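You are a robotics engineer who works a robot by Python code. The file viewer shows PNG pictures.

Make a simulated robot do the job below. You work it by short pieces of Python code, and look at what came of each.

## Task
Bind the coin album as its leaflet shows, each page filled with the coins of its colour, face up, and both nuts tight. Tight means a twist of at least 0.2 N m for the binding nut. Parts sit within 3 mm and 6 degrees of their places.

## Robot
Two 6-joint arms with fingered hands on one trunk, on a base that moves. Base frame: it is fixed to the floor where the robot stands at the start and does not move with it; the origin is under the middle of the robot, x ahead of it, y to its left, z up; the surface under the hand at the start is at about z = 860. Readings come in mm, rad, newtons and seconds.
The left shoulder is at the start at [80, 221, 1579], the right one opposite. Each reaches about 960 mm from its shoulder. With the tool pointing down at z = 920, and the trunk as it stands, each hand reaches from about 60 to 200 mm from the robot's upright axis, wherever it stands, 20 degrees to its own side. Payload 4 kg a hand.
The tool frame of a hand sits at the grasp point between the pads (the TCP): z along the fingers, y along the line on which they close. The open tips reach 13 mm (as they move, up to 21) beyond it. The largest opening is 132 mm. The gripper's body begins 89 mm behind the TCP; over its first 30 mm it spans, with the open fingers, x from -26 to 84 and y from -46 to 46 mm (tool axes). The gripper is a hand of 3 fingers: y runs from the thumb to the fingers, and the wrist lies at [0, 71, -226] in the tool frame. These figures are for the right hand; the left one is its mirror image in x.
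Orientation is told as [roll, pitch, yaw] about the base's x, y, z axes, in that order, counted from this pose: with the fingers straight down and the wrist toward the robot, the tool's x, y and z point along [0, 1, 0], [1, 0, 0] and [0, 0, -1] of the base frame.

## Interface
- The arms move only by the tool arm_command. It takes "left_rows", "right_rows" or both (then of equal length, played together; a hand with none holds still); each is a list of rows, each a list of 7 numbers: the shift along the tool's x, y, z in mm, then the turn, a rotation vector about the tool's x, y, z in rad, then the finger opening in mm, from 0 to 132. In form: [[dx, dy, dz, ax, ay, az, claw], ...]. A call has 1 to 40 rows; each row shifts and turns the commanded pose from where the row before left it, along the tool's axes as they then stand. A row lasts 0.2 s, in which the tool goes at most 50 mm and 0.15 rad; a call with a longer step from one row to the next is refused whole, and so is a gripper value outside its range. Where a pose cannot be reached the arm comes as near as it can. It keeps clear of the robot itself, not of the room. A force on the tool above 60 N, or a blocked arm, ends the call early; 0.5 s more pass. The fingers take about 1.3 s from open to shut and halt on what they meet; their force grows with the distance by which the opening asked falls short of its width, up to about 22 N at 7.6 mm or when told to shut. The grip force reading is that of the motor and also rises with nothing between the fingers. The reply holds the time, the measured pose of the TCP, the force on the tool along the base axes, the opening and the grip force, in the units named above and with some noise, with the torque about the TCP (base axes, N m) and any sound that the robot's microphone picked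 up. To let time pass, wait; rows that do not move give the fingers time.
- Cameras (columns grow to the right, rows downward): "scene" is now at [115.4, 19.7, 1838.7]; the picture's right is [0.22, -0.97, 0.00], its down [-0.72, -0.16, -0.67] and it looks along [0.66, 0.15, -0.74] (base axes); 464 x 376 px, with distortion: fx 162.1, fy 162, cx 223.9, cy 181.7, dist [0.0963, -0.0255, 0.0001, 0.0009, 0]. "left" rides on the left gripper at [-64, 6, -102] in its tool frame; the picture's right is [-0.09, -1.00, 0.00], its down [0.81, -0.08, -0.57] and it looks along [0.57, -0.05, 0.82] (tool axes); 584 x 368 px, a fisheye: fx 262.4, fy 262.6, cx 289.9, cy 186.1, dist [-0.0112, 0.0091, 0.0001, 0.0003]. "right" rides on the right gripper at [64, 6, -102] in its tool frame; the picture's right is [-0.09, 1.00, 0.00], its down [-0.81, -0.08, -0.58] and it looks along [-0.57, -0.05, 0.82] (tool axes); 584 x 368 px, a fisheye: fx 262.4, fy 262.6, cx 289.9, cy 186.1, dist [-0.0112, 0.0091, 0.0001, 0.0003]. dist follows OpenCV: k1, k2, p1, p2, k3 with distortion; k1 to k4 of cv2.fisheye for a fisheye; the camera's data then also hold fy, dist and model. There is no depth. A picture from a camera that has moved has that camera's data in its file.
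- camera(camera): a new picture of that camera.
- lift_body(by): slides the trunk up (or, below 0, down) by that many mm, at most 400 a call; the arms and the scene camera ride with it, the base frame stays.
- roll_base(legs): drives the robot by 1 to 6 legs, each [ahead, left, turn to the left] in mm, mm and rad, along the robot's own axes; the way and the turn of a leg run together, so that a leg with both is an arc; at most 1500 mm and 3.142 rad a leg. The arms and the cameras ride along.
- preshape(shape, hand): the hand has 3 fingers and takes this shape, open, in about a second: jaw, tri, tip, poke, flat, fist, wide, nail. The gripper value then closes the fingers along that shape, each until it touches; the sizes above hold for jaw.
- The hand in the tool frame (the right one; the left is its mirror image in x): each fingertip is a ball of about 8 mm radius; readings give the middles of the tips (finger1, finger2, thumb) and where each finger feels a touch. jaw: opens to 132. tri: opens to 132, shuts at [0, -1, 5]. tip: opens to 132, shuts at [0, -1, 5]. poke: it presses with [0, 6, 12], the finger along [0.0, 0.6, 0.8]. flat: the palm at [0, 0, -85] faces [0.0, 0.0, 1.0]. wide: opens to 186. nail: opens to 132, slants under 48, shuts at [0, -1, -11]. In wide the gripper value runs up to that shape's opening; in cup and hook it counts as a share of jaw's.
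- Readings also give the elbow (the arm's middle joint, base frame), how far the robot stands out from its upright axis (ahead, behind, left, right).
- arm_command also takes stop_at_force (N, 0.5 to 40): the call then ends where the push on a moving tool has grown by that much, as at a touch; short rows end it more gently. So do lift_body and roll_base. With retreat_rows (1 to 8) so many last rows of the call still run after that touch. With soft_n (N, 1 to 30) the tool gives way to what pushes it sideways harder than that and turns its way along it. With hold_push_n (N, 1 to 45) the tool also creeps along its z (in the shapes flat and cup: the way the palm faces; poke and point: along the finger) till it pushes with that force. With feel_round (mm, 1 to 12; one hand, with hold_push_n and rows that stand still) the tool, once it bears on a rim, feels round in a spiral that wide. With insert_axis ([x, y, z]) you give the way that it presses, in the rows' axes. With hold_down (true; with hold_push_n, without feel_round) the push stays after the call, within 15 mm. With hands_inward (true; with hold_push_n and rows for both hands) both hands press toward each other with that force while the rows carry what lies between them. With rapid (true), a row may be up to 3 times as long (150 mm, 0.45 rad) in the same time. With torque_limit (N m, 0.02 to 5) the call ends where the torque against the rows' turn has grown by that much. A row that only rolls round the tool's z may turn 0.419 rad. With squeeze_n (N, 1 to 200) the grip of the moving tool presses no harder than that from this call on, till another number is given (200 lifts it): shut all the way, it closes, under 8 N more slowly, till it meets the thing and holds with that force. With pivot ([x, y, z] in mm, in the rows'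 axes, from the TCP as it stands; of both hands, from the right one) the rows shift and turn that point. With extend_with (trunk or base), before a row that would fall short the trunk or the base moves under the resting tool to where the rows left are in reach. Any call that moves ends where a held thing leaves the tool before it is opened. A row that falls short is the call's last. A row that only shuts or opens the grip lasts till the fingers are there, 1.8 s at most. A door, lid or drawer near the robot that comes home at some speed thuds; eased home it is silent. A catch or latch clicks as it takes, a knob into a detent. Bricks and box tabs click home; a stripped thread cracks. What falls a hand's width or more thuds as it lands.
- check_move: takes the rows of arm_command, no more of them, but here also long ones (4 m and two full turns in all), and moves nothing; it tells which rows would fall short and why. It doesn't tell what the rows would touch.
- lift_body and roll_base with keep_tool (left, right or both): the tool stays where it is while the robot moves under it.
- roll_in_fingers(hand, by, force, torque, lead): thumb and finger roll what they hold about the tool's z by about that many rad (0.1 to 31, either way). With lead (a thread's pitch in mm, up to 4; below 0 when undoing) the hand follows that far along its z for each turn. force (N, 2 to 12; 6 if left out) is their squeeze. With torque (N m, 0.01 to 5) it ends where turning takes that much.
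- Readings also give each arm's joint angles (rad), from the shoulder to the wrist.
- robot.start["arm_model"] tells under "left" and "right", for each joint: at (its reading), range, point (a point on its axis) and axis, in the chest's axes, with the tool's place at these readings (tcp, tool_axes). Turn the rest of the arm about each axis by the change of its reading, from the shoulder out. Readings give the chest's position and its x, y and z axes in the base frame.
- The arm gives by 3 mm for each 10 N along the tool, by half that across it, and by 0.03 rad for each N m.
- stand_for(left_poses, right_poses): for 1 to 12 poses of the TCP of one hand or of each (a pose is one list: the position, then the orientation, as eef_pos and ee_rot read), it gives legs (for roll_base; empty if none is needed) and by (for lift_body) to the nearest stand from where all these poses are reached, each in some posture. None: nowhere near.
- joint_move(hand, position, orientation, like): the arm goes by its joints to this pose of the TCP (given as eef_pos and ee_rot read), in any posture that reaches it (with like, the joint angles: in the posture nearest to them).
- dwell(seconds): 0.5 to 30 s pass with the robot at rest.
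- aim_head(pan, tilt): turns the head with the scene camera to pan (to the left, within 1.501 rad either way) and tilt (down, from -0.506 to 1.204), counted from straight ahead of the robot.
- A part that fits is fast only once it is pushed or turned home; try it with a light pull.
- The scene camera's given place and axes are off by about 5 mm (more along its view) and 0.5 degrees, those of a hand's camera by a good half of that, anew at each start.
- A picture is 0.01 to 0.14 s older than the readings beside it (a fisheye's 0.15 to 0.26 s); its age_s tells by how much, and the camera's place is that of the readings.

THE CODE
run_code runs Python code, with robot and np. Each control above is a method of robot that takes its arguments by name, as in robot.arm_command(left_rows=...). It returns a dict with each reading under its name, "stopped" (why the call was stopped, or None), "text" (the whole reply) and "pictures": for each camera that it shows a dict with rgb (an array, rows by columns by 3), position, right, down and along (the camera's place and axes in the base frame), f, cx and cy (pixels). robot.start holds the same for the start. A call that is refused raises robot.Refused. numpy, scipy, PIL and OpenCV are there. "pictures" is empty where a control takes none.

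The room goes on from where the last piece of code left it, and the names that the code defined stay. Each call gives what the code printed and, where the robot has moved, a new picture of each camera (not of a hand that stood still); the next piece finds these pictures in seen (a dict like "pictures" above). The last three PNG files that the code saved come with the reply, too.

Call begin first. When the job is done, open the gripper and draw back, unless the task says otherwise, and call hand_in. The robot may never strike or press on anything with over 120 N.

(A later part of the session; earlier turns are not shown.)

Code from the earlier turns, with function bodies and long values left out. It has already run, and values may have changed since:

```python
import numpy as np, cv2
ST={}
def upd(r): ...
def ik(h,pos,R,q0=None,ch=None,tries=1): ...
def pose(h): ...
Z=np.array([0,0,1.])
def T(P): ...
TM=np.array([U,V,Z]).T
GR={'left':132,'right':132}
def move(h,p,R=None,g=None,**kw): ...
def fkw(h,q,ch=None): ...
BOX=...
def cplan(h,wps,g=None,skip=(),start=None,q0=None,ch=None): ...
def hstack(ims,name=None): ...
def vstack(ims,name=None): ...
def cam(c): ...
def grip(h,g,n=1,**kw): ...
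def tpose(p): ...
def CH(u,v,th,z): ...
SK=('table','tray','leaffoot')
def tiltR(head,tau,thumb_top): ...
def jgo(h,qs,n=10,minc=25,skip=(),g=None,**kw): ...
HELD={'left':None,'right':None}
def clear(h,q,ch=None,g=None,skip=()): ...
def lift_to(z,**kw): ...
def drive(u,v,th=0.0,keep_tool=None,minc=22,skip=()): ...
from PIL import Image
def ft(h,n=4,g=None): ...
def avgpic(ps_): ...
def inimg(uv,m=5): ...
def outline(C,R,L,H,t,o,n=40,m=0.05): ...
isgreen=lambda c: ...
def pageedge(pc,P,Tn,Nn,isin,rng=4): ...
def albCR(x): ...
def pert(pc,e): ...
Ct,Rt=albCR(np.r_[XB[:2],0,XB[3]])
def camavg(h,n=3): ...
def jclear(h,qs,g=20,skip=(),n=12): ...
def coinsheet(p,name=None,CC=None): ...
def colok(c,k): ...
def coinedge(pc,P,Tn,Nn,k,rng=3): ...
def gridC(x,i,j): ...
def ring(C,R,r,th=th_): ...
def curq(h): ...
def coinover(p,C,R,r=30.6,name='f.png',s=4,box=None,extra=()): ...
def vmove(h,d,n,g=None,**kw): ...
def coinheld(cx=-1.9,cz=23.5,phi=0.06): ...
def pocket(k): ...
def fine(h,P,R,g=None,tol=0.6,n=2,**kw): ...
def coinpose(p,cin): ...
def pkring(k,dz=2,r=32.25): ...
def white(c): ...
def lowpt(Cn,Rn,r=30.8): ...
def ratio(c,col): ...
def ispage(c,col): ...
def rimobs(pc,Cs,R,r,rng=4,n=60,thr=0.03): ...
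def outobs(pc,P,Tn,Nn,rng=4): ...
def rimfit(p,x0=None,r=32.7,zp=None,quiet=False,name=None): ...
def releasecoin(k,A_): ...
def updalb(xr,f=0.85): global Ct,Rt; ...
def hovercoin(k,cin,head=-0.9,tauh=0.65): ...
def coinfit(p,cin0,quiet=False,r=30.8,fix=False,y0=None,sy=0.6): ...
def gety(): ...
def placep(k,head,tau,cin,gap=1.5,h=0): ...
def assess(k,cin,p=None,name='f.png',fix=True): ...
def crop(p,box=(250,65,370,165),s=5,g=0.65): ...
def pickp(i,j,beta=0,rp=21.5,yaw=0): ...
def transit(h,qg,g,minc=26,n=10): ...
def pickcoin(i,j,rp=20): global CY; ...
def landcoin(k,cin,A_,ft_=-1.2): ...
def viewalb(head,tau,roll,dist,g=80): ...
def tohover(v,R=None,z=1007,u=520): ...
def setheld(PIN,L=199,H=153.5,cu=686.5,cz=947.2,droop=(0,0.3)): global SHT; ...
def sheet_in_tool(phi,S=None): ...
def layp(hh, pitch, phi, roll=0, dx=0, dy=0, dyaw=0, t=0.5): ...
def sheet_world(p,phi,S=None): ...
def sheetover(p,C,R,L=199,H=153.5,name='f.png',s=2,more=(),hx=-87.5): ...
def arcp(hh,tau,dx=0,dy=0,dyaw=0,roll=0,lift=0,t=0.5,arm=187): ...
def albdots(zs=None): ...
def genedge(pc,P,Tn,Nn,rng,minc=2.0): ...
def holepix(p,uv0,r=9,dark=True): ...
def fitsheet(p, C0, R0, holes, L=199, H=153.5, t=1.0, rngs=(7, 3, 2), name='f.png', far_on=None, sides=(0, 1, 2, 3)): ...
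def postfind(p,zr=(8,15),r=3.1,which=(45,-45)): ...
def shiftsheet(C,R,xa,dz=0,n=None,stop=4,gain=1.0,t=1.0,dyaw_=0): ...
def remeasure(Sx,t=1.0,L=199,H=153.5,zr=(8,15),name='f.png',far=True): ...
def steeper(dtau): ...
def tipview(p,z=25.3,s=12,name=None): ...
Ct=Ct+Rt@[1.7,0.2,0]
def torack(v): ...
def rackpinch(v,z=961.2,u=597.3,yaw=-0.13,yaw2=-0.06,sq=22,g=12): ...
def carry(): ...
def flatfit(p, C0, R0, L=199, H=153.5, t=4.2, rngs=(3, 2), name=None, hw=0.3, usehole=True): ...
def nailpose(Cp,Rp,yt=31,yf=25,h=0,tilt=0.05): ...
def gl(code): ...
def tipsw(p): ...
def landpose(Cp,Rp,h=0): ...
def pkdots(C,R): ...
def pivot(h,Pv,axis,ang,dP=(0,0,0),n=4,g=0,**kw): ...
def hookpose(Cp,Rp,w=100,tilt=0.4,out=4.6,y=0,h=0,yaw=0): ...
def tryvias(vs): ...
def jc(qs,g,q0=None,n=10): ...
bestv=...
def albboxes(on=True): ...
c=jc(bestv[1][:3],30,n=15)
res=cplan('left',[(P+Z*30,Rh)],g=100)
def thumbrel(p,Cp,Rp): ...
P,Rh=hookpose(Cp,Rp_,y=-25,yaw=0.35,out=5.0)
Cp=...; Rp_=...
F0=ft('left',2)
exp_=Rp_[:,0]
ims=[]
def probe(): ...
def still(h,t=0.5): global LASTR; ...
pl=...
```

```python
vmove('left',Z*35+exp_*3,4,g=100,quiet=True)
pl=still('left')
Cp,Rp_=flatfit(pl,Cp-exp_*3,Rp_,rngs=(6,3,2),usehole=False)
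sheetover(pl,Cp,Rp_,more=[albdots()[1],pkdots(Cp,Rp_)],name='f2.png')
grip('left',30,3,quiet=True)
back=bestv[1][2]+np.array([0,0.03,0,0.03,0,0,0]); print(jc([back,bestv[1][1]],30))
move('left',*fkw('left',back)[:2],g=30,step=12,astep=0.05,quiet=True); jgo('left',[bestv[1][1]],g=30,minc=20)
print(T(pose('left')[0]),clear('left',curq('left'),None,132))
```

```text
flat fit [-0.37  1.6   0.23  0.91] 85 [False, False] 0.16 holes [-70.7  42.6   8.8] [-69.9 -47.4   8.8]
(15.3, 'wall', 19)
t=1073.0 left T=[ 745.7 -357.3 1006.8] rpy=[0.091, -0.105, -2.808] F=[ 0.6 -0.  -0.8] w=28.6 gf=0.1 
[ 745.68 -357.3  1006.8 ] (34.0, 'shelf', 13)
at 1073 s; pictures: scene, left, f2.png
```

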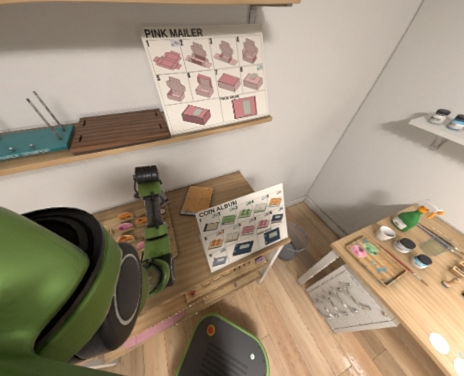

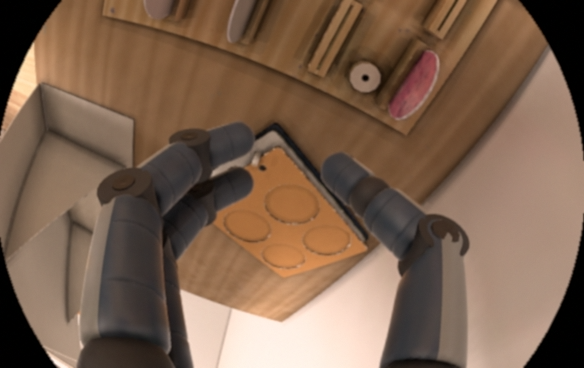

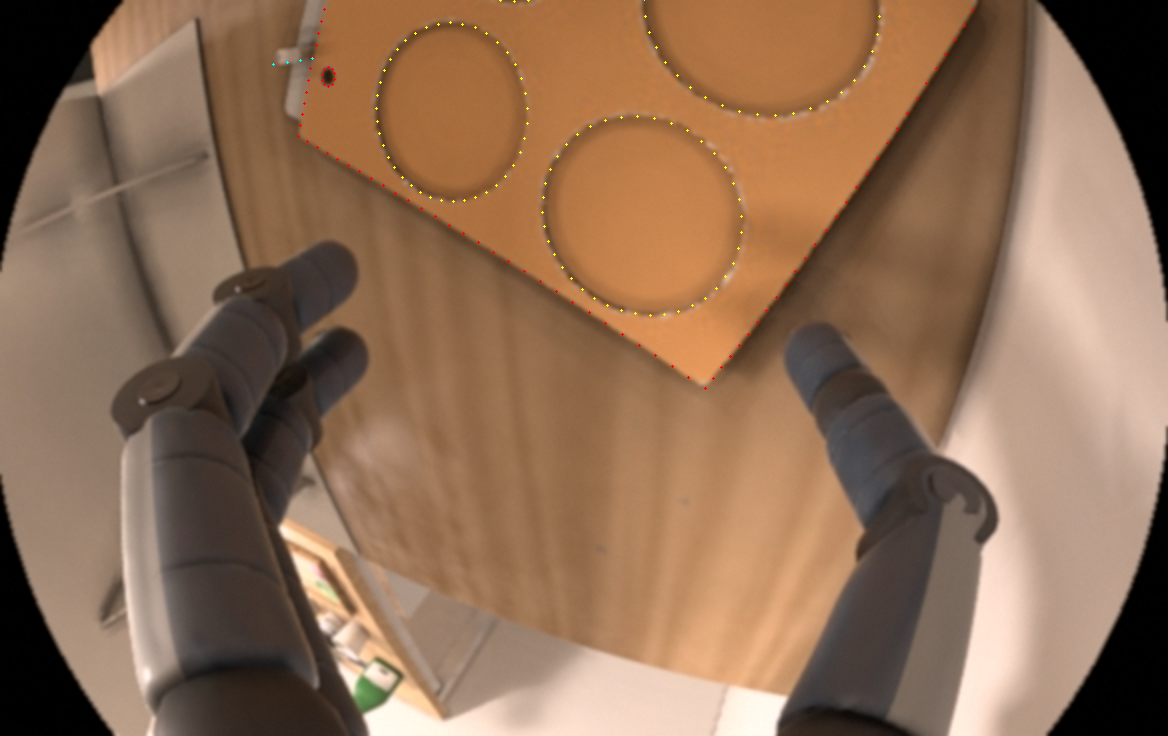

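```python
r=robot.preshape(shape='poke',hand='left'); upd(r); print(ST['left_fingertips'],ST['left_width'],ST['left_gripper_force'])
p1=still('left'); 
grip('left',0,3); p2=still('left'); print(ST['left_fingertips'])
ps=cam('scene')
hstack([crop(p,(60,60,500,368),2,0.7) for p in (p1,p2)],'f.png');
```

```text
[[-12.2, 12.5, -19.9], [12.5, 11.1, -20.0], [-0.2, 24.8, -11.5]] 0.2 0.1
t=1076.8 left T=[ 745.4 -357.1 1006.9] rpy=[0.09, -0.105, -2.806] F=[ 0.1  0.  -0.2] w=0.2 gf=0.1 
[[-11.9, 13.6, -22.1], [12.0, 12.5, -22.6], [-0.7, 26.0, -14.6]]
at 1077 s; pictures: scene, left, f.png
```

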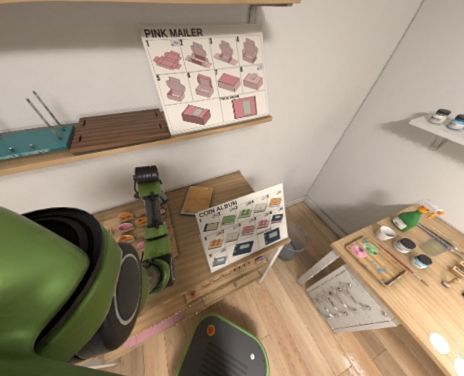

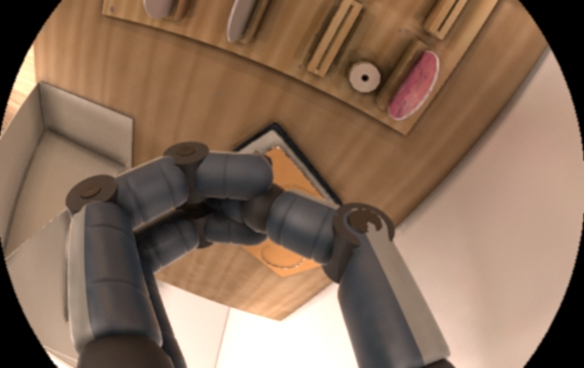

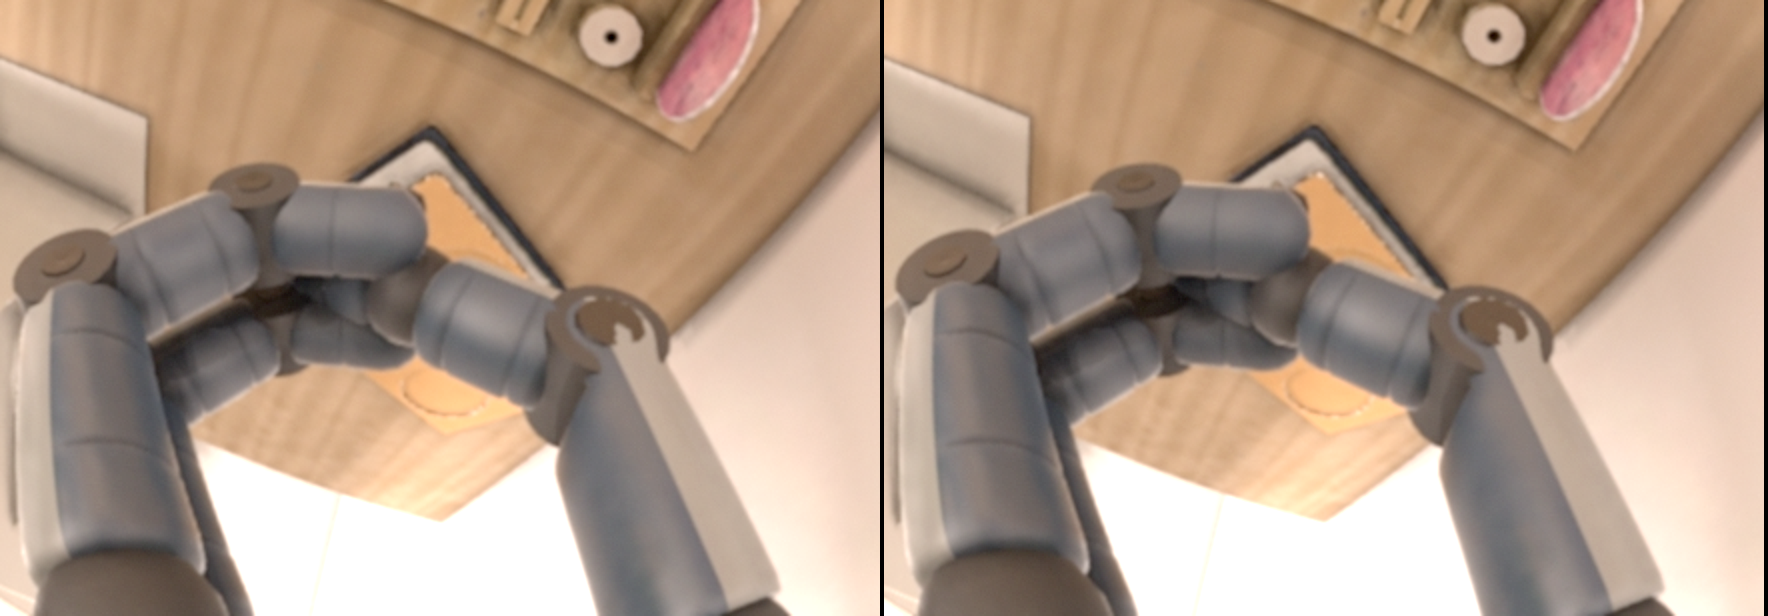

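```python
grip('left',132,8); p2=still('left'); print(ST['left_fingertips'],ST['left_width'])
print(LASTR['text'][:600])
Image.fromarray(crop(p2,(60,60,500,368),2,0.7)).save('f.png')
```

```text
t=1083.9 left T=[ 745.2 -356.9 1007.2] rpy=[0.09, -0.105, -2.806] F=[-0.  0.  0.] w=0.2 gf=0.0 
[[-11.9, 13.6, -22.1], [12.0, 12.5, -22.6], [-0.7, 26.0, -14.6]] 0.2
t: 1084.4
left_eef_pos: [814.6, 138.4, 1007.2]
left_ee_rot: [0.09, -0.105, -2.191]
left_contact_force: [-0.3, 0.1, 0.5]
left_mean force: [-0.2, -0.03, 0.18]
left_wrist_torque: [0.0, 0.01, -0.02]
left_width: 0.2
left_gripper_force: 0.1
left_shape: poke
left_fingertips: [[-11.9, 13.6, -22.1], [12.0, 12.5, -22.6], [-0.7, 26.0, -14.6]]
left_joint angles: [0.658, 0.255, 0.0, 1.97, -0.197, -1.653, -2.7]
left_elbow: [508.1, -20.8, 1059.4]
right_eef_pos: [308.6, -809.8, 941.0]
right_ee_rot: [-0.125, -0.042, 0.472]
right_contact_force: [-0.4, -0.6, -0.5]
right_mean force: [0.08, -0.1, 0.22]
right_wrist
at 1084 s; pictures: scene, f.png
```

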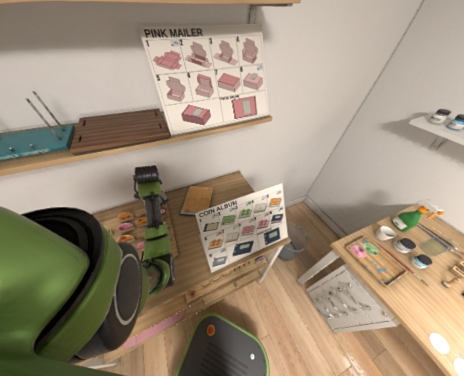

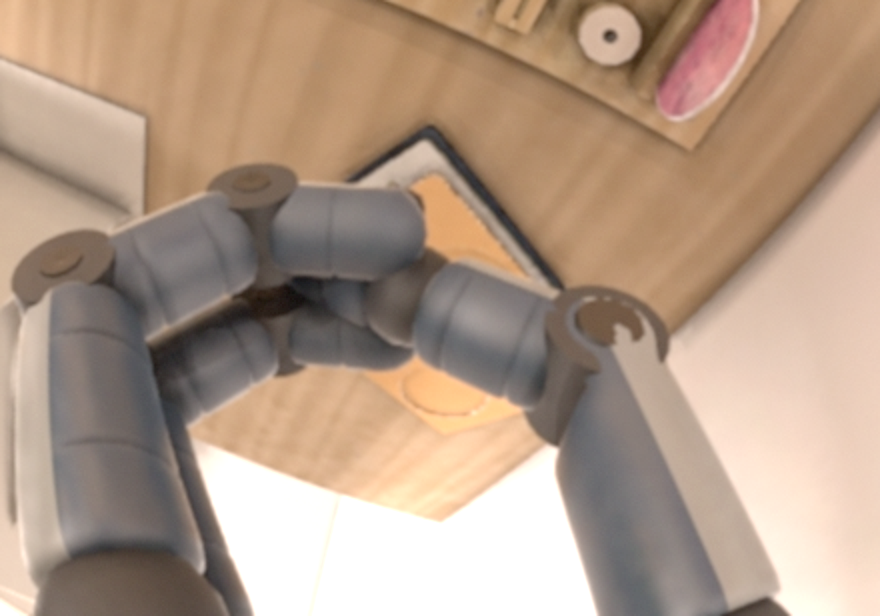

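```python
upd(robot.preshape(shape='jaw',hand='left')); print(ST['left_fingertips'])
grip('left',132,2,squeeze_n=200); print(ST['left_fingertips'])
upd(robot.preshape(shape='poke',hand='left')); print(ST['left_fingertips'])
p2=still('left',1.5); print(ST['left_fingertips'])
Image.fromarray(crop(p2,(60,60,500,368),2,0.7)).save('f.png')
```

```text
[[-11.9, 70.8, 7.0], [12.1, 66.7, 7.1], [-0.1, -67.6, 7.3]]
t=1085.9 left T=[ 745.2 -356.9 1007.3] rpy=[0.09, -0.105, -2.806] F=[ 0.1 -0.2  0.3] w=130.8 gf=0.0 
[[-12.2, 73.8, 5.3], [11.7, 73.7, 5.9], [0.2, -75.5, 4.6]]
[[-12.5, 12.7, -20.0], [11.8, 12.1, -21.0], [-0.1, 24.3, -12.2]]
[[-11.2, 13.8, -21.1], [12.1, 12.5, -22.2], [0.2, 25.3, -13.8]]
at 1089 s; pictures: scene, f.png
```

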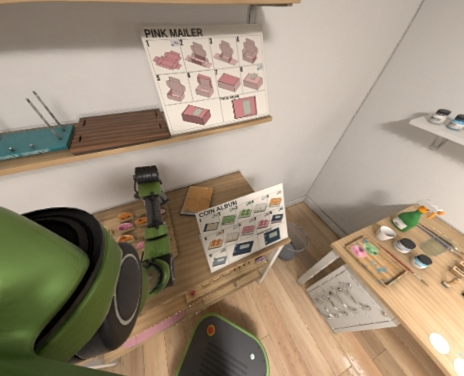

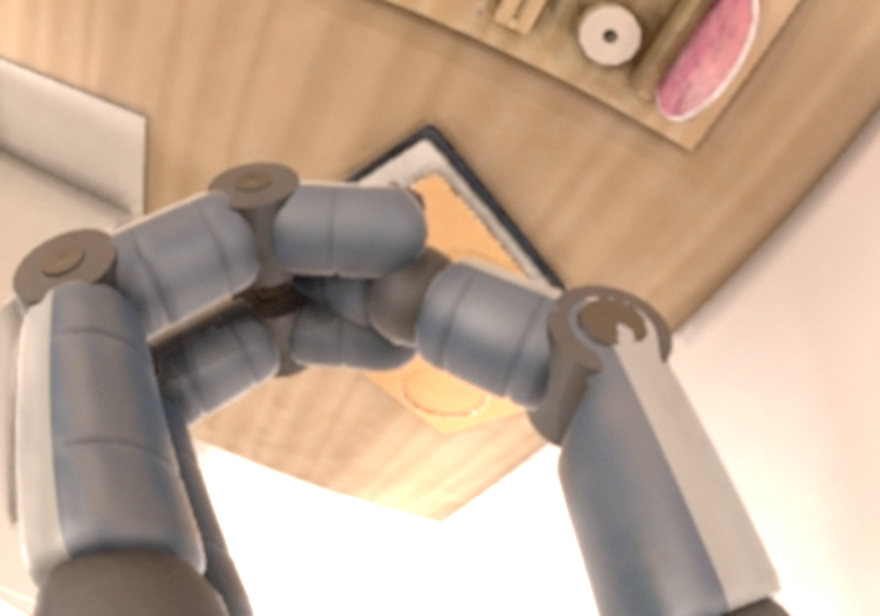

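```python
ims=[]
upd(robot.preshape(shape='flat',hand='left')); p2=still('left',1.5); print(ST['left_fingertips'],ST['left_width']); ims.append(p2['rgb'])
print(clear('left',curq('left'),None,186))
upd(robot.preshape(shape='wide',hand='left')); p2=still('left',1.5); print(ST['left_fingertips'],ST['left_width']); ims.append(p2['rgb'])
grip('left',100,3,quiet=True); p2=still('left',1); print(ST['left_fingertips'],ST['left_width']); ims.append(p2['rgb'])
upd(robot.preshape(shape='tip',hand='left')); grip('left',100,3,quiet=True); p2=still('left',1); print(ST['left_fingertips'],ST['left_width']); ims.append(p2['rgb'])
vstack([hstack(ims[:2]),hstack(ims[2:])],'f.png');
```

```text
[[-11.7, 13.2, 15.5], [12.4, 13.0, 15.1], [0.1, 19.9, 3.0]] 0.1
(33.6, 'shelf', 13)
[[-11.4, 102.5, -13.1], [12.1, 101.8, -12.8], [-0.7, -103.2, -15.1]] 185.5
[[-11.9, 58.3, 4.7], [11.6, 57.4, 5.2], [0.4, -59.2, 4.3]] 100.4
[[-12.3, 58.3, 4.3], [11.1, 57.8, 5.4], [-0.2, -58.5, 3.8]] 100.2
at 1101 s; pictures: scene, left, f.png
```

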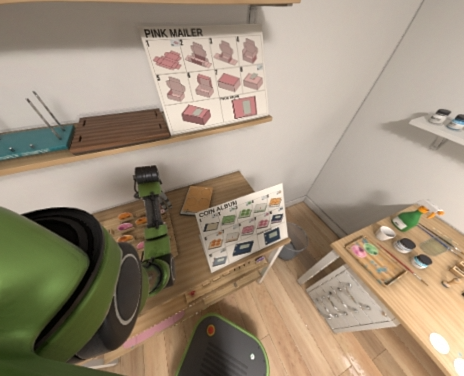

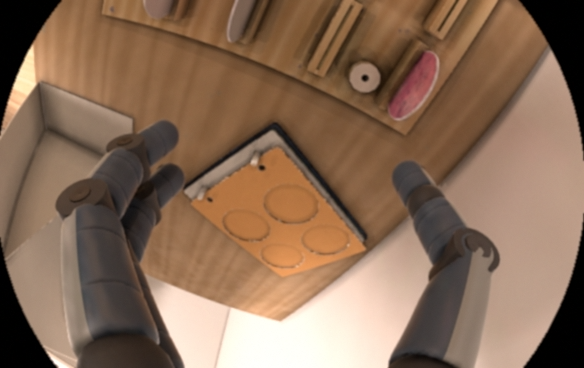

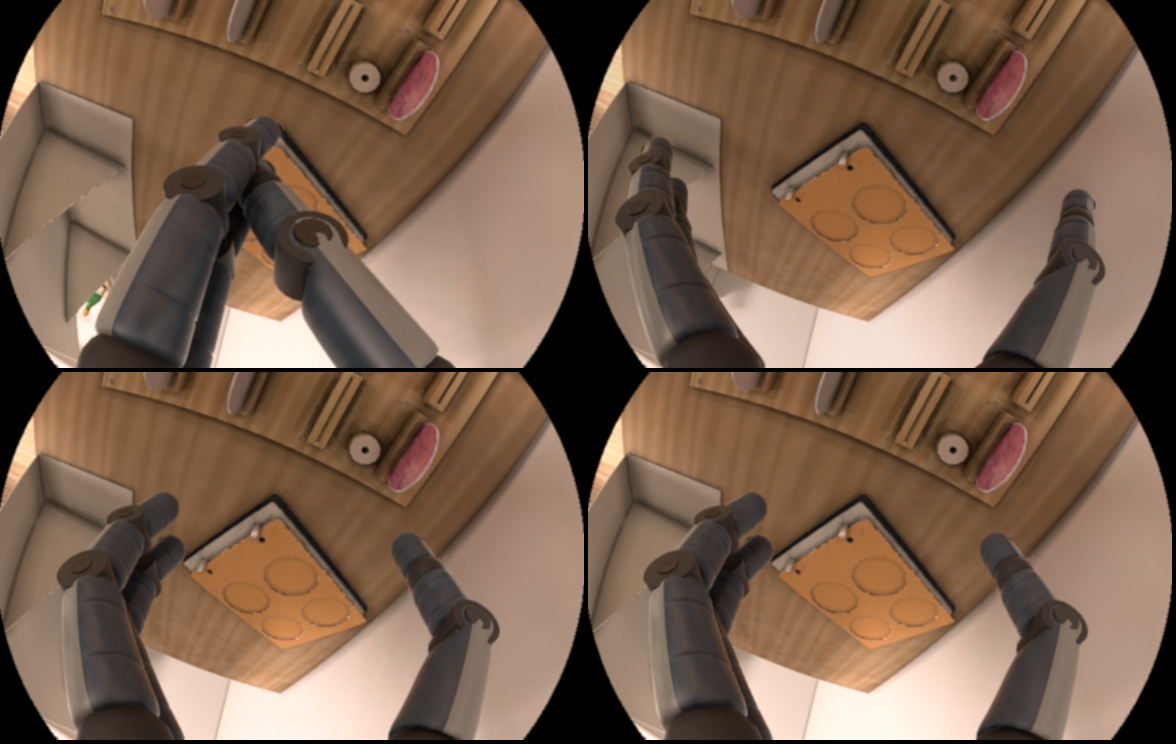

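```python
upd(robot.preshape(shape='flat',hand='left')); still('left',1.0); FT=np.array(ST['left_fingertips']); print(FT)
FTIP=np.array([0,13.1,15.3]); HELD['left']=np.array([[12,13,15.3],[-12,13,15.3]])
def flatpose(B,head,tau=1.1):
    R=tiltR(head,tau,False); return B-R@FTIP,R
def headof(R): v=TM.T@R[:,0]; return np.arctan2(v[1],v[0])
B=Cp+Rp_@[99.5+2.8,0,7.5]
for st in [(61,-388,-0.8,1411),(60,-340,-0.8,1411),(60,-340,-0.8,1380),(60,-300,-0.8,1360)]:
    ch=CH(*st)
    for dz in (30,-6):
        P,Rf=flatpose(B+Z*dz,headof(Rp_)); e,q,m=ik('left',P,Rf,np.array([0.3,0.9,0,0.6,0,-1.5,0.0]),ch); print(st,dz,round(e,1),q,round(m,2),clear('left',q,ch,20,SK))
```

```text
[[-12.1  22.6  15.8]
 [ 12.2  24.9  16.4]
 [  0.   22.2   1.6]]
(61, -388, -0.8, 1411) 30 0.0 [ 0.35  0.77  0.    0.86 -0.01 -1.86 -0.04] 0.15 (8.7, 'leaf13', 41)
(61, -388, -0.8, 1411) -6 0.0 [ 0.35  0.79  0.    0.72 -0.01 -1.74 -0.04] 0.27 (10.5, 'leaf13', 41)
(60, -340, -0.8, 1411) 30 0.0 [ 0.28  0.89  0.    0.64  0.01 -1.75  0.03] 0.25 (39.7, 'wall', 3)
(60, -340, -0.8, 1411) -6 0.0 [ 0.28  0.97  0.    0.36  0.01 -1.56  0.02] 0.33 (39.7, 'wall', 3)
(60, -340, -0.8, 1380) 30 0.0 [ 0.28  0.87  0.    0.76  0.01 -1.86  0.03] 0.15 (25.7, 'leaf13', 41)
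(60, -340, -0.8, 1380) -6 0.0 [ 0.28  0.89  0.    0.61  0.01 -1.73  0.03] 0.27 (27.8, 'leaf13', 41)
(60, -300, -0.8, 1360) 30 0.0 [ 0.23  0.98  0.    0.6   0.02 -1.81  0.08] 0.2 (39.7, 'wall', 3)
(60, -300, -0.8, 1360) -6 0.0 [ 0.23  1.05  0.    0.36  0.02 -1.64  0.08] 0.33 (39.7, 'wall', 3)
at 1103 s; pictures: scene, left
```

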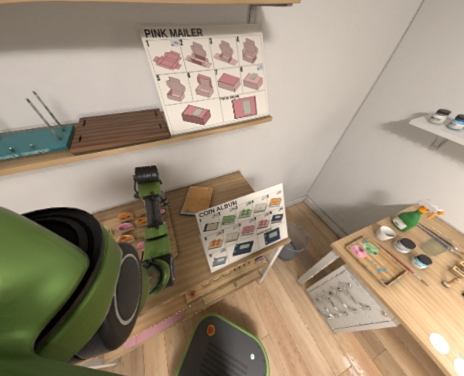

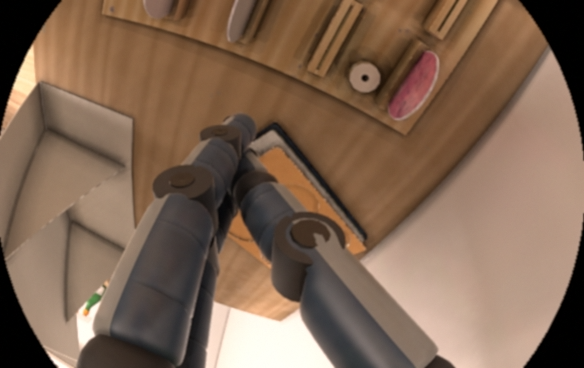

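```python
drive(60,-338,-0.8); lift_to(1405)
print(ST['left_fingertips'])
FTIP=np.array(ST['left_fingertips'])[:2].mean(0)*[0,1,1]
P,Rf=flatpose(B+Z*35,headof(Rp_)); e,qh,m=ik('left',P,Rf,np.array([0.3,0.9,0,0.6,0,-1.7,0.0])); print(e,qh)
albboxes(); rs=np.random.RandomState(1); bv=None
for it in range(40):
    a=curq('left').copy(); a[6]=rs.uniform(-0.5,0); a[5]=rs.uniform(-1.9,-1.7); a[4]=0; a[0]=rs.uniform(0.5,0.65)
    c_=np.array([rs.uniform(.33,.5),rs.uniform(.7,.9),0,rs.uniform(.85,1.1),0,-1.9,0])
    w=jc([a,c_,qh],20,n=8)
    if bv is None or w[0]>bv[0][0]: bv=(w,[a,c_,qh])
    if w[0]>27: break
print(it,bv,jc(bv[1],20,n=20)); albboxes(False)
```

```text
base [  55.06 -337.51   -0.8 ] None [497.0, 290.0, 581.0, 557.0]
chest 1406.0 None
[[-12.1, 22.6, 15.8], [12.2, 24.9, 16.4], [0.0, 22.2, 1.6]]
3.0853505016715666e-13 [ 0.28  0.85  0.    0.72  0.01 -1.8   0.03]
39 ((23.1, 'alb', 2), [array([ 0.51,  0.25,  0.  ,  1.97,  0.  , -1.72, -0.06]), array([ 0.34,  0.73,  0.  ,  1.07,  0.  , -1.9 ,  0.  ]), array([ 0.28,  0.85,  0.  ,  0.72,  0.01, -1.8 ,  0.03])]) (23.1, 'alb', 2)
at 1105 s; pictures: scene, right, left
```

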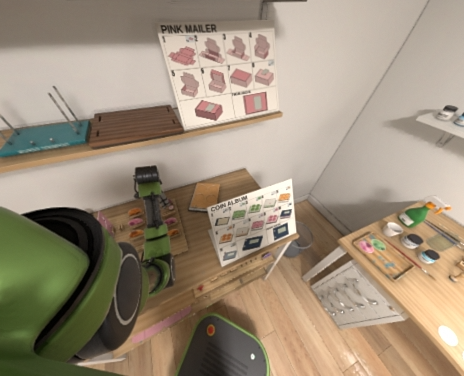

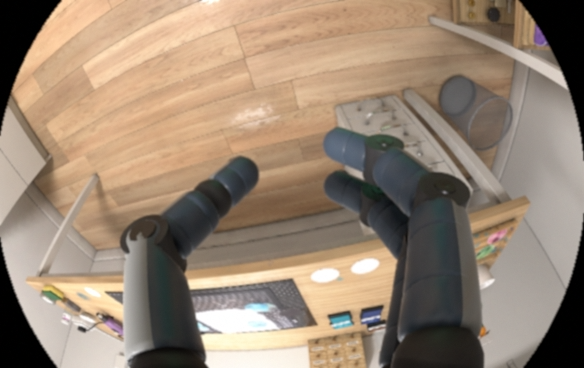

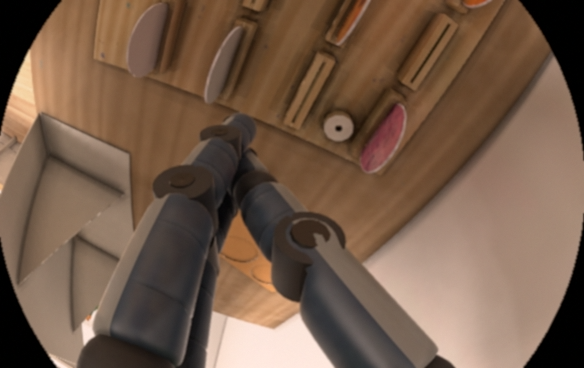

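```python
GR['left']=132
jgo('left',bv[1],g=132,minc=-200)
pl=still('left'); FT=np.array(ST['left_fingertips']); print(FT)
Cp,Rp_=flatfit(pl,Cp,Rp_,rngs=(5,3,2),usehole=False)
sheetover(pl,Cp,Rp_,more=[albdots()[1],tipsw(pl),pkdots(Cp,Rp_)]);
```

```text
t=1116.4 left T=[ 866.2 -583.1  919.4] rpy=[0.003, -0.47, -0.497] F=[-0.3  0.2  0.6] w=0.0 gf=0.1 
[[-12.1  22.6  15.8]
 [ 12.2  24.9  16.4]
 [  0.   22.2   1.6]]
flat fit [-4.08 -0.38  0.91 -0.05] 91 [False, False] 0.47 holes [-74.7  42.2   9.8] [-74.  -47.8   9.8]
at 1117 s; pictures: scene, left, f.png
```

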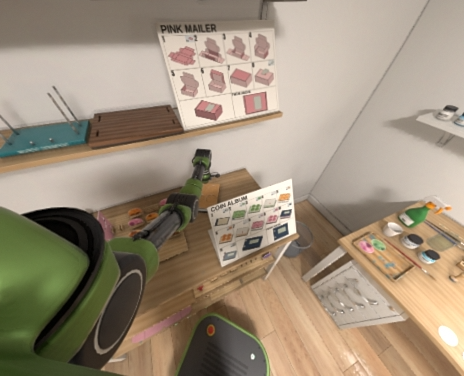

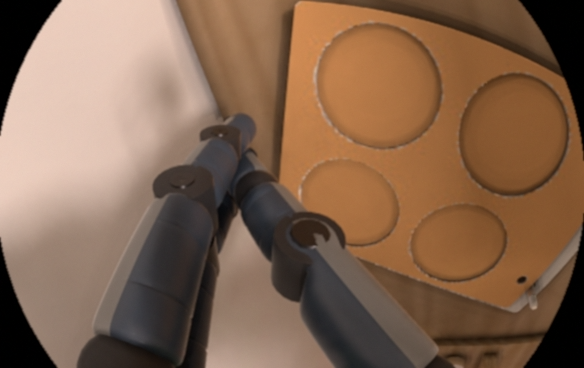

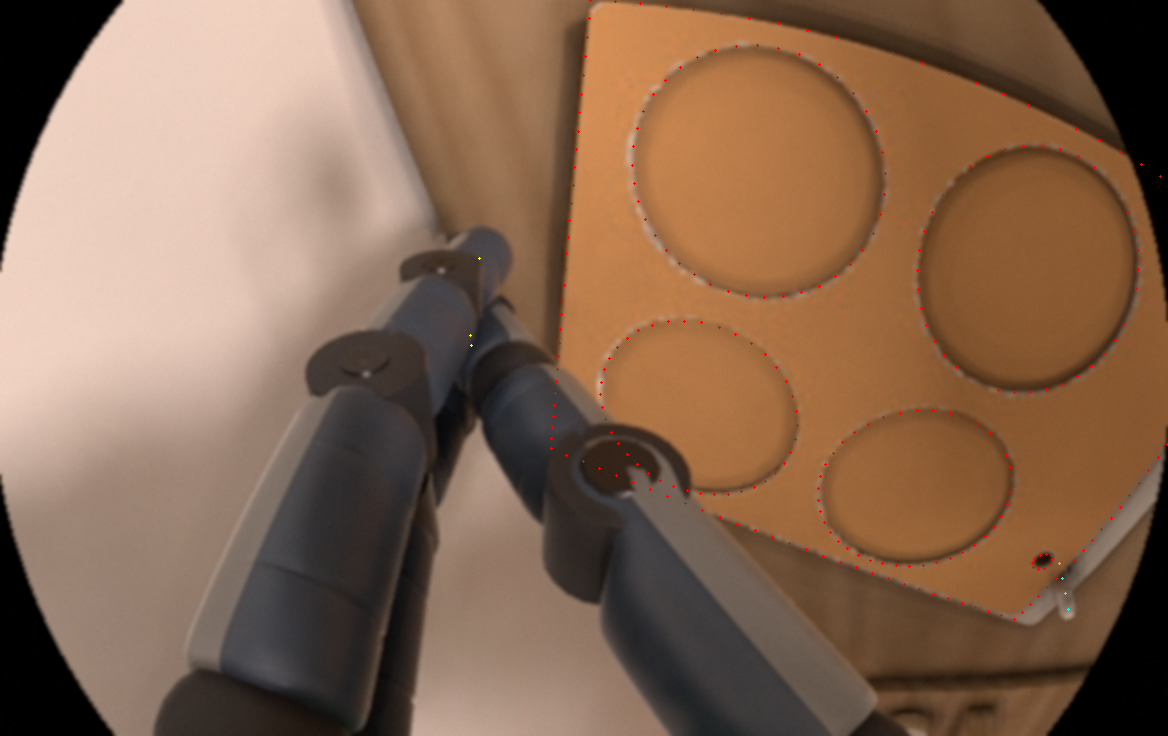

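```python
FTIP=FT[:2].mean(0)*[0,1,1]
def tipsrel(p,Cp,Rp):
    tp,tR=tpose(p); return (tp+np.array(ST['left_fingertips'])[:2]@tR.T-Cp)@Rp-[99.5,0,0]
B=Cp+Rp_@[99.5+2.3,0,7.6]; P,Rf=flatpose(B+Z*6,headof(Rp_)+0.085)
move('left',P,Rf,g=132,step=6,stop_at_force=3,quiet=True)
for it in range(3):
    pl=still('left'); Cp,Rp_=flatfit(pl,Cp,Rp_,usehole=False); t_=tipsrel(pl,Cp,Rp_); print('tips vs edge',t_.tolist())
    e_=2.3-t_[:,0].mean()
    if abs(e_)<0.7: break
    vmove('left',Rp_[:,0]*e_*0.9,1,g=132,quiet=True)
sheetover(pl,Cp,Rp_,more=[albdots()[1],tipsw(pl),pkdots(Cp,Rp_)]); print(ft('left',1)[:2],curq('left'))
```

```text
flat fit [ 1.3   0.29 -0.74 -0.31] 49 [False, False] 0.47 holes [-73.3  42.8   9. ] [-72.9 -47.2   9. ]
tips vs edge [[-0.9729377345562682, -11.832627268222149, 15.137745080467766], [-0.735334349752577, 12.579186854777364, 15.520988939716972]]
flat fit [-1.24 -0.1   0.61  0.35] 60 [False, False] 0.31 holes [-74.7  42.3   9.6] [-74.  -47.7   9.6]
tips vs edge [[0.6451410058951126, -12.136882636994232, 14.247061836097032], [0.982225188479859, 12.273200527340899, 14.664451539005768]]
flat fit [ 1.4  -0.27  0.39  0.14] 62 [False, False] 0.46 holes [-73.3  42.   10. ] [-72.5 -48.   10. ]
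tips vs edge [[2.239436539879165, -12.366772855416073, 14.17603886437712], [2.601647140567536, 12.043470879173539, 14.561790466679213]]
(array([ 0.05, -0.3 , -0.3 ]), array([-0.02,  0.02,  0.06])) [ 0.28  0.84  0.    0.67  0.03 -1.74  0.12]
at 1122 s; pictures: scene, left, f.png
```

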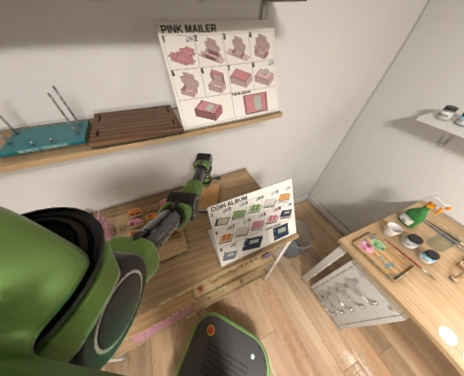

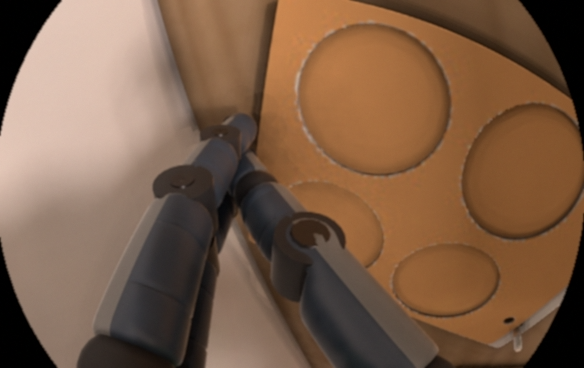

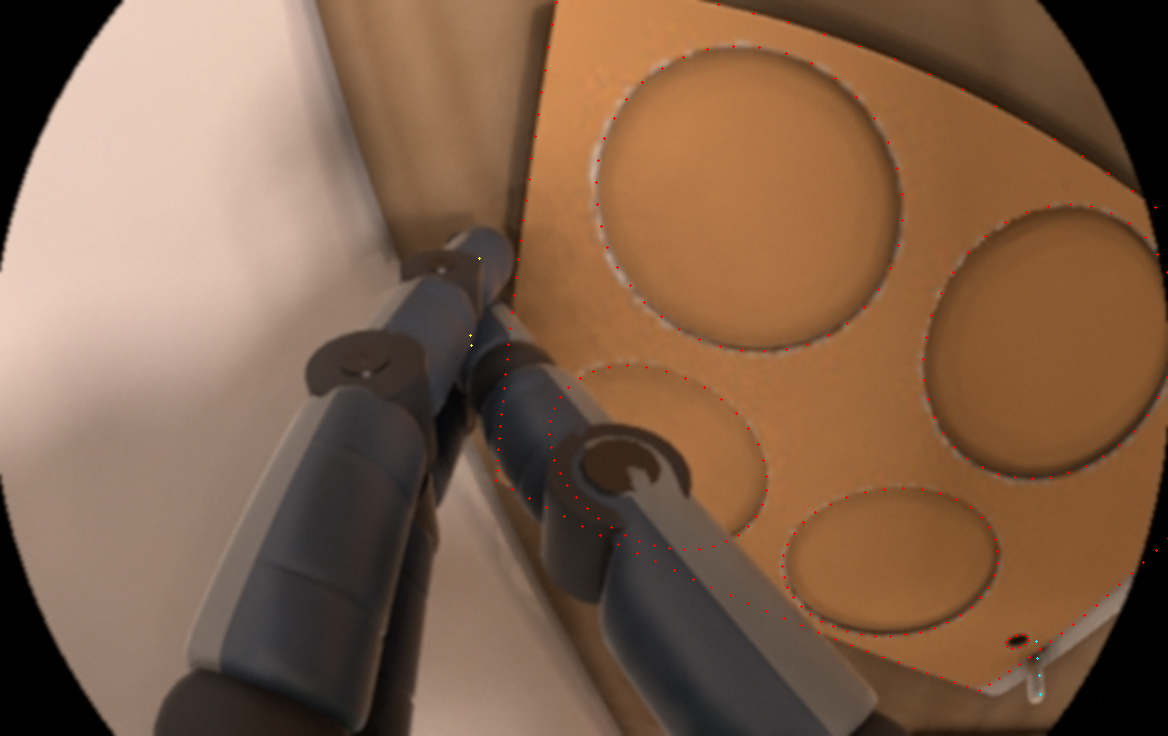

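```python
import inspect
print(pose('left'))
print(Cp,Rp_,Ct,Rt)
```

```text
(array([1041.3,   23.5,  892.4]), array([[-0.2 ,  0.87,  0.44],
       [ 0.98,  0.18,  0.09],
       [-0.  ,  0.45, -0.89]]))
[967.87  15.84 874.81] [[ 0.99 -0.12  0.  ]
 [ 0.12  0.99  0.  ]
 [ 0.    0.    1.  ]] [953.13  16.39 864.8 ] [[ 0.99 -0.11  0.  ]
 [ 0.11  0.99  0.  ]
 [ 0.    0.    1.  ]]
at 1122 s; pictures: none, as the robot has not moved
```

```python
p=still('left')
Image.fromarray(p['rgb']).resize((1168,736),Image.BICUBIC).save('a.png')
print(tipsrel(p,Cp,Rp_))
sc=robot.camera(camera='scene')['pictures']['scene']
Image.fromarray(sc['rgb']).resize((1160,940),Image.BICUBIC).save('b.png')
Cq,Rq=flatfit(p,Cp,Rp_,name='c.png')
print({k:v for k,v in ST.items() if k.startswith('left')})
```

```text
[[  2.13 -12.35  14.07]
 [  2.49  12.06  14.46]]
numpy/_core/fromnumeric.py:3860: RuntimeWarning: Mean of empty slice.
  return _methods._mean(a, axis=axis, dtype=dtype,
numpy/_core/_methods.py:136: RuntimeWarning: invalid value encountered in divide
  ret = um.true_divide(
Traceback (most recent call last):
  File "code246", line 6, in <module>
    Cq,Rq=flatfit(p,Cp,Rp_,name='c.png')
          ~~~~~~~^^^^^^^^^^^^^^^^^^^^^^^
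  File "code210", line 5, in flatfit
    hs=[holepix(p,proj(pc,(C0+R0@[-87.5,y,0])[None])[0],r=10) if usehole else None for y in (45,-45)]
        ~~~~~~~^^^^^^^^^^^^^^^^^^^^^^^^^^^^^^^^^^^^^^^^^^^^^^
  File "code195", line 15, in holepix
    lb,n=label(d>0.45*np.percentile(d,98)); best=None
                      ~~~~~~~~~~~~~^^^^^^
IndexError: index -1 is out of bounds for axis 0 with size 0
at 1122 s; pictures: scene, a.png, b.png
```

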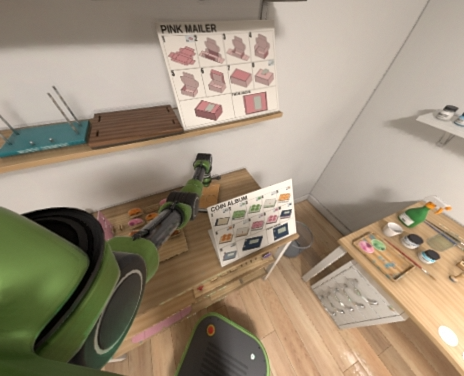

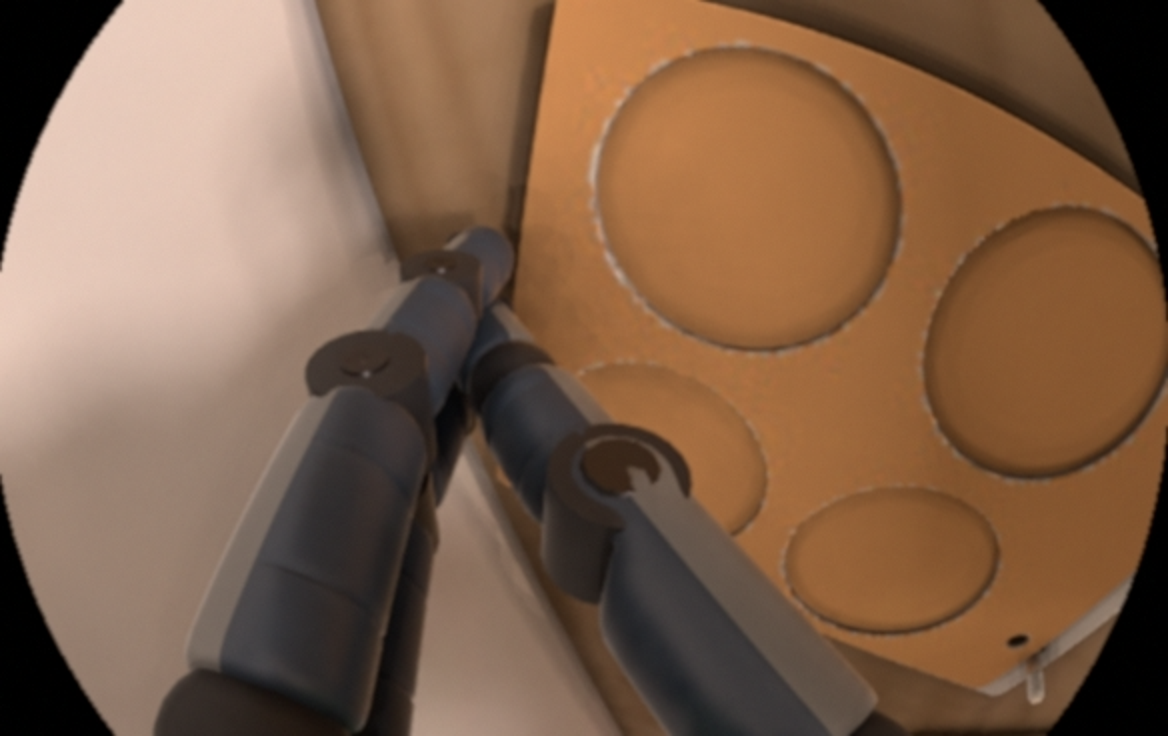

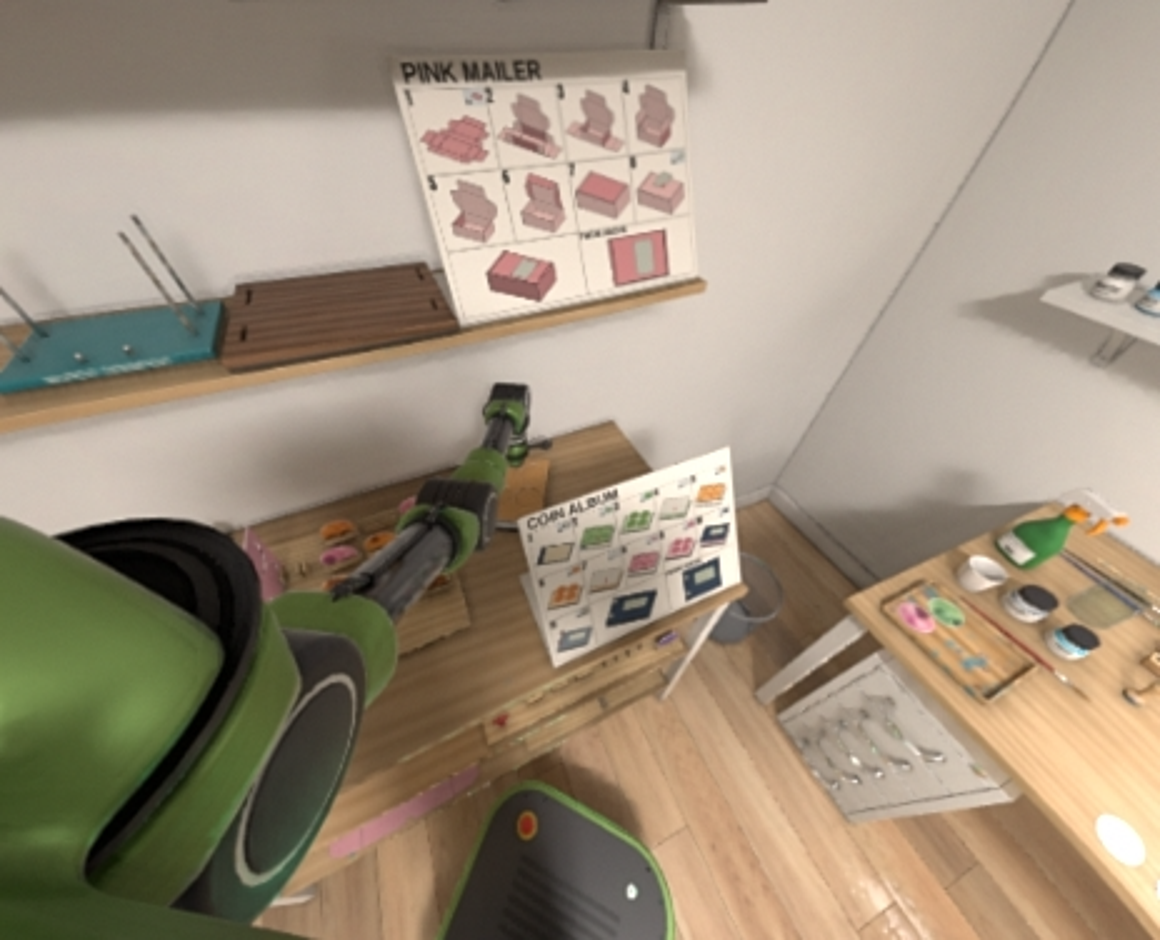

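```python
F0=ft('left',2)[0]; print(F0)
ims=[]
def look():
    p=still('left'); F=np.array(LASTR.get('left_mean force',LASTR['left_contact_force']))-F0
    print('tips',np.round(tipsrel(p,Cp,Rp_),1).tolist(),'F(alb)',np.round(Rt.T@F,1),ST.get('left_touch'))
    return p
vmove('left',[0,0,-5.5],3,g=132,quiet=True); p=look(); ims.append(crop(p,(424,268,584,368),4,0.8))
for i in range(3):
    vmove('left',[0,0,-1.5],2,g=132,quiet=True); p=look(); ims.append(crop(p,(424,268,584,368),4,0.8))
vstack([hstack(ims[:2]),hstack(ims[2:])],'a.png')
print([k for k in ST])
```

```text
[ 0.04  0.24 -0.33]
tips [[3.3, -11.7, 7.7], [3.6, 12.7, 8.1]] F(alb) [-0.1 -0.1  0.7] [None, None, [0.5, -19.8, -2.0]]
tips [[-5.8, -12.8, 3.7], [-6.3, 11.7, 5.0]] F(alb) [ 0.4 -0.1  3.2] [[-9.9, 11.9, 20.2], [13.1, 14.1, 20.1], None]
tips [[-8.1, -13.7, 3.8], [-5.4, 10.5, 5.9]] F(alb) [4.  0.2 7.3] [[-10.9, 7.6, 17.9], [15.1, 12.8, 22.1], None]
tips [[-19.2, -14.1, 5.3], [-17.9, 10.0, 3.2]] F(alb) [ 2.9 -0.4 13. ] [[-6.4, 1.0, 19.1], [13.0, -1.1, 16.6], None]
['stopped', 't', 'left_eef_pos', 'left_ee_rot', 'left_contact_force', 'left_wrist_torque', 'left_width', 'left_gripper_force', 'left_shape', 'left_fingertips', 'left_joint angles', 'left_elbow', 'right_eef_pos', 'right_ee_rot', 'right_contact_force', 'right_wrist_torque', 'right_width', 'right_gripper_force', 'right_shape', 'right_fingertips', 'right_joint angles', 'right_elbow', 'trunk travel left (down, up)', 'robot x, y, heading', 'stands out', 'chest position', 'chest axes', 'head pan, tilt', 'arm_model', 'right hand out of reach, approached as far as the arm can', "right joints allow a turn about the tool's z of", 'left_mean force', 'right_mean force', "left joints allow a turn about the tool's z of", 'right_touch', 'stopped in row 18 (right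 hand)', 'left_touch', 'stopped in row 1 (right hand)', 'stopped in row 19 (right hand)', 'stopped in row 7 (right hand)', 'stops so far', 'stopped in leg 1', 'stopped in row 7 (left hand)', 'left hand out of reach, approached as far as the arm can', 'stopped in row 5 (left hand)', 'stopped in row 1 (left hand)', 'stopped in row 10 (left hand)', 'stopped in row 4 (left hand)']
at 1130 s; pictures: scene, left, a.png
```

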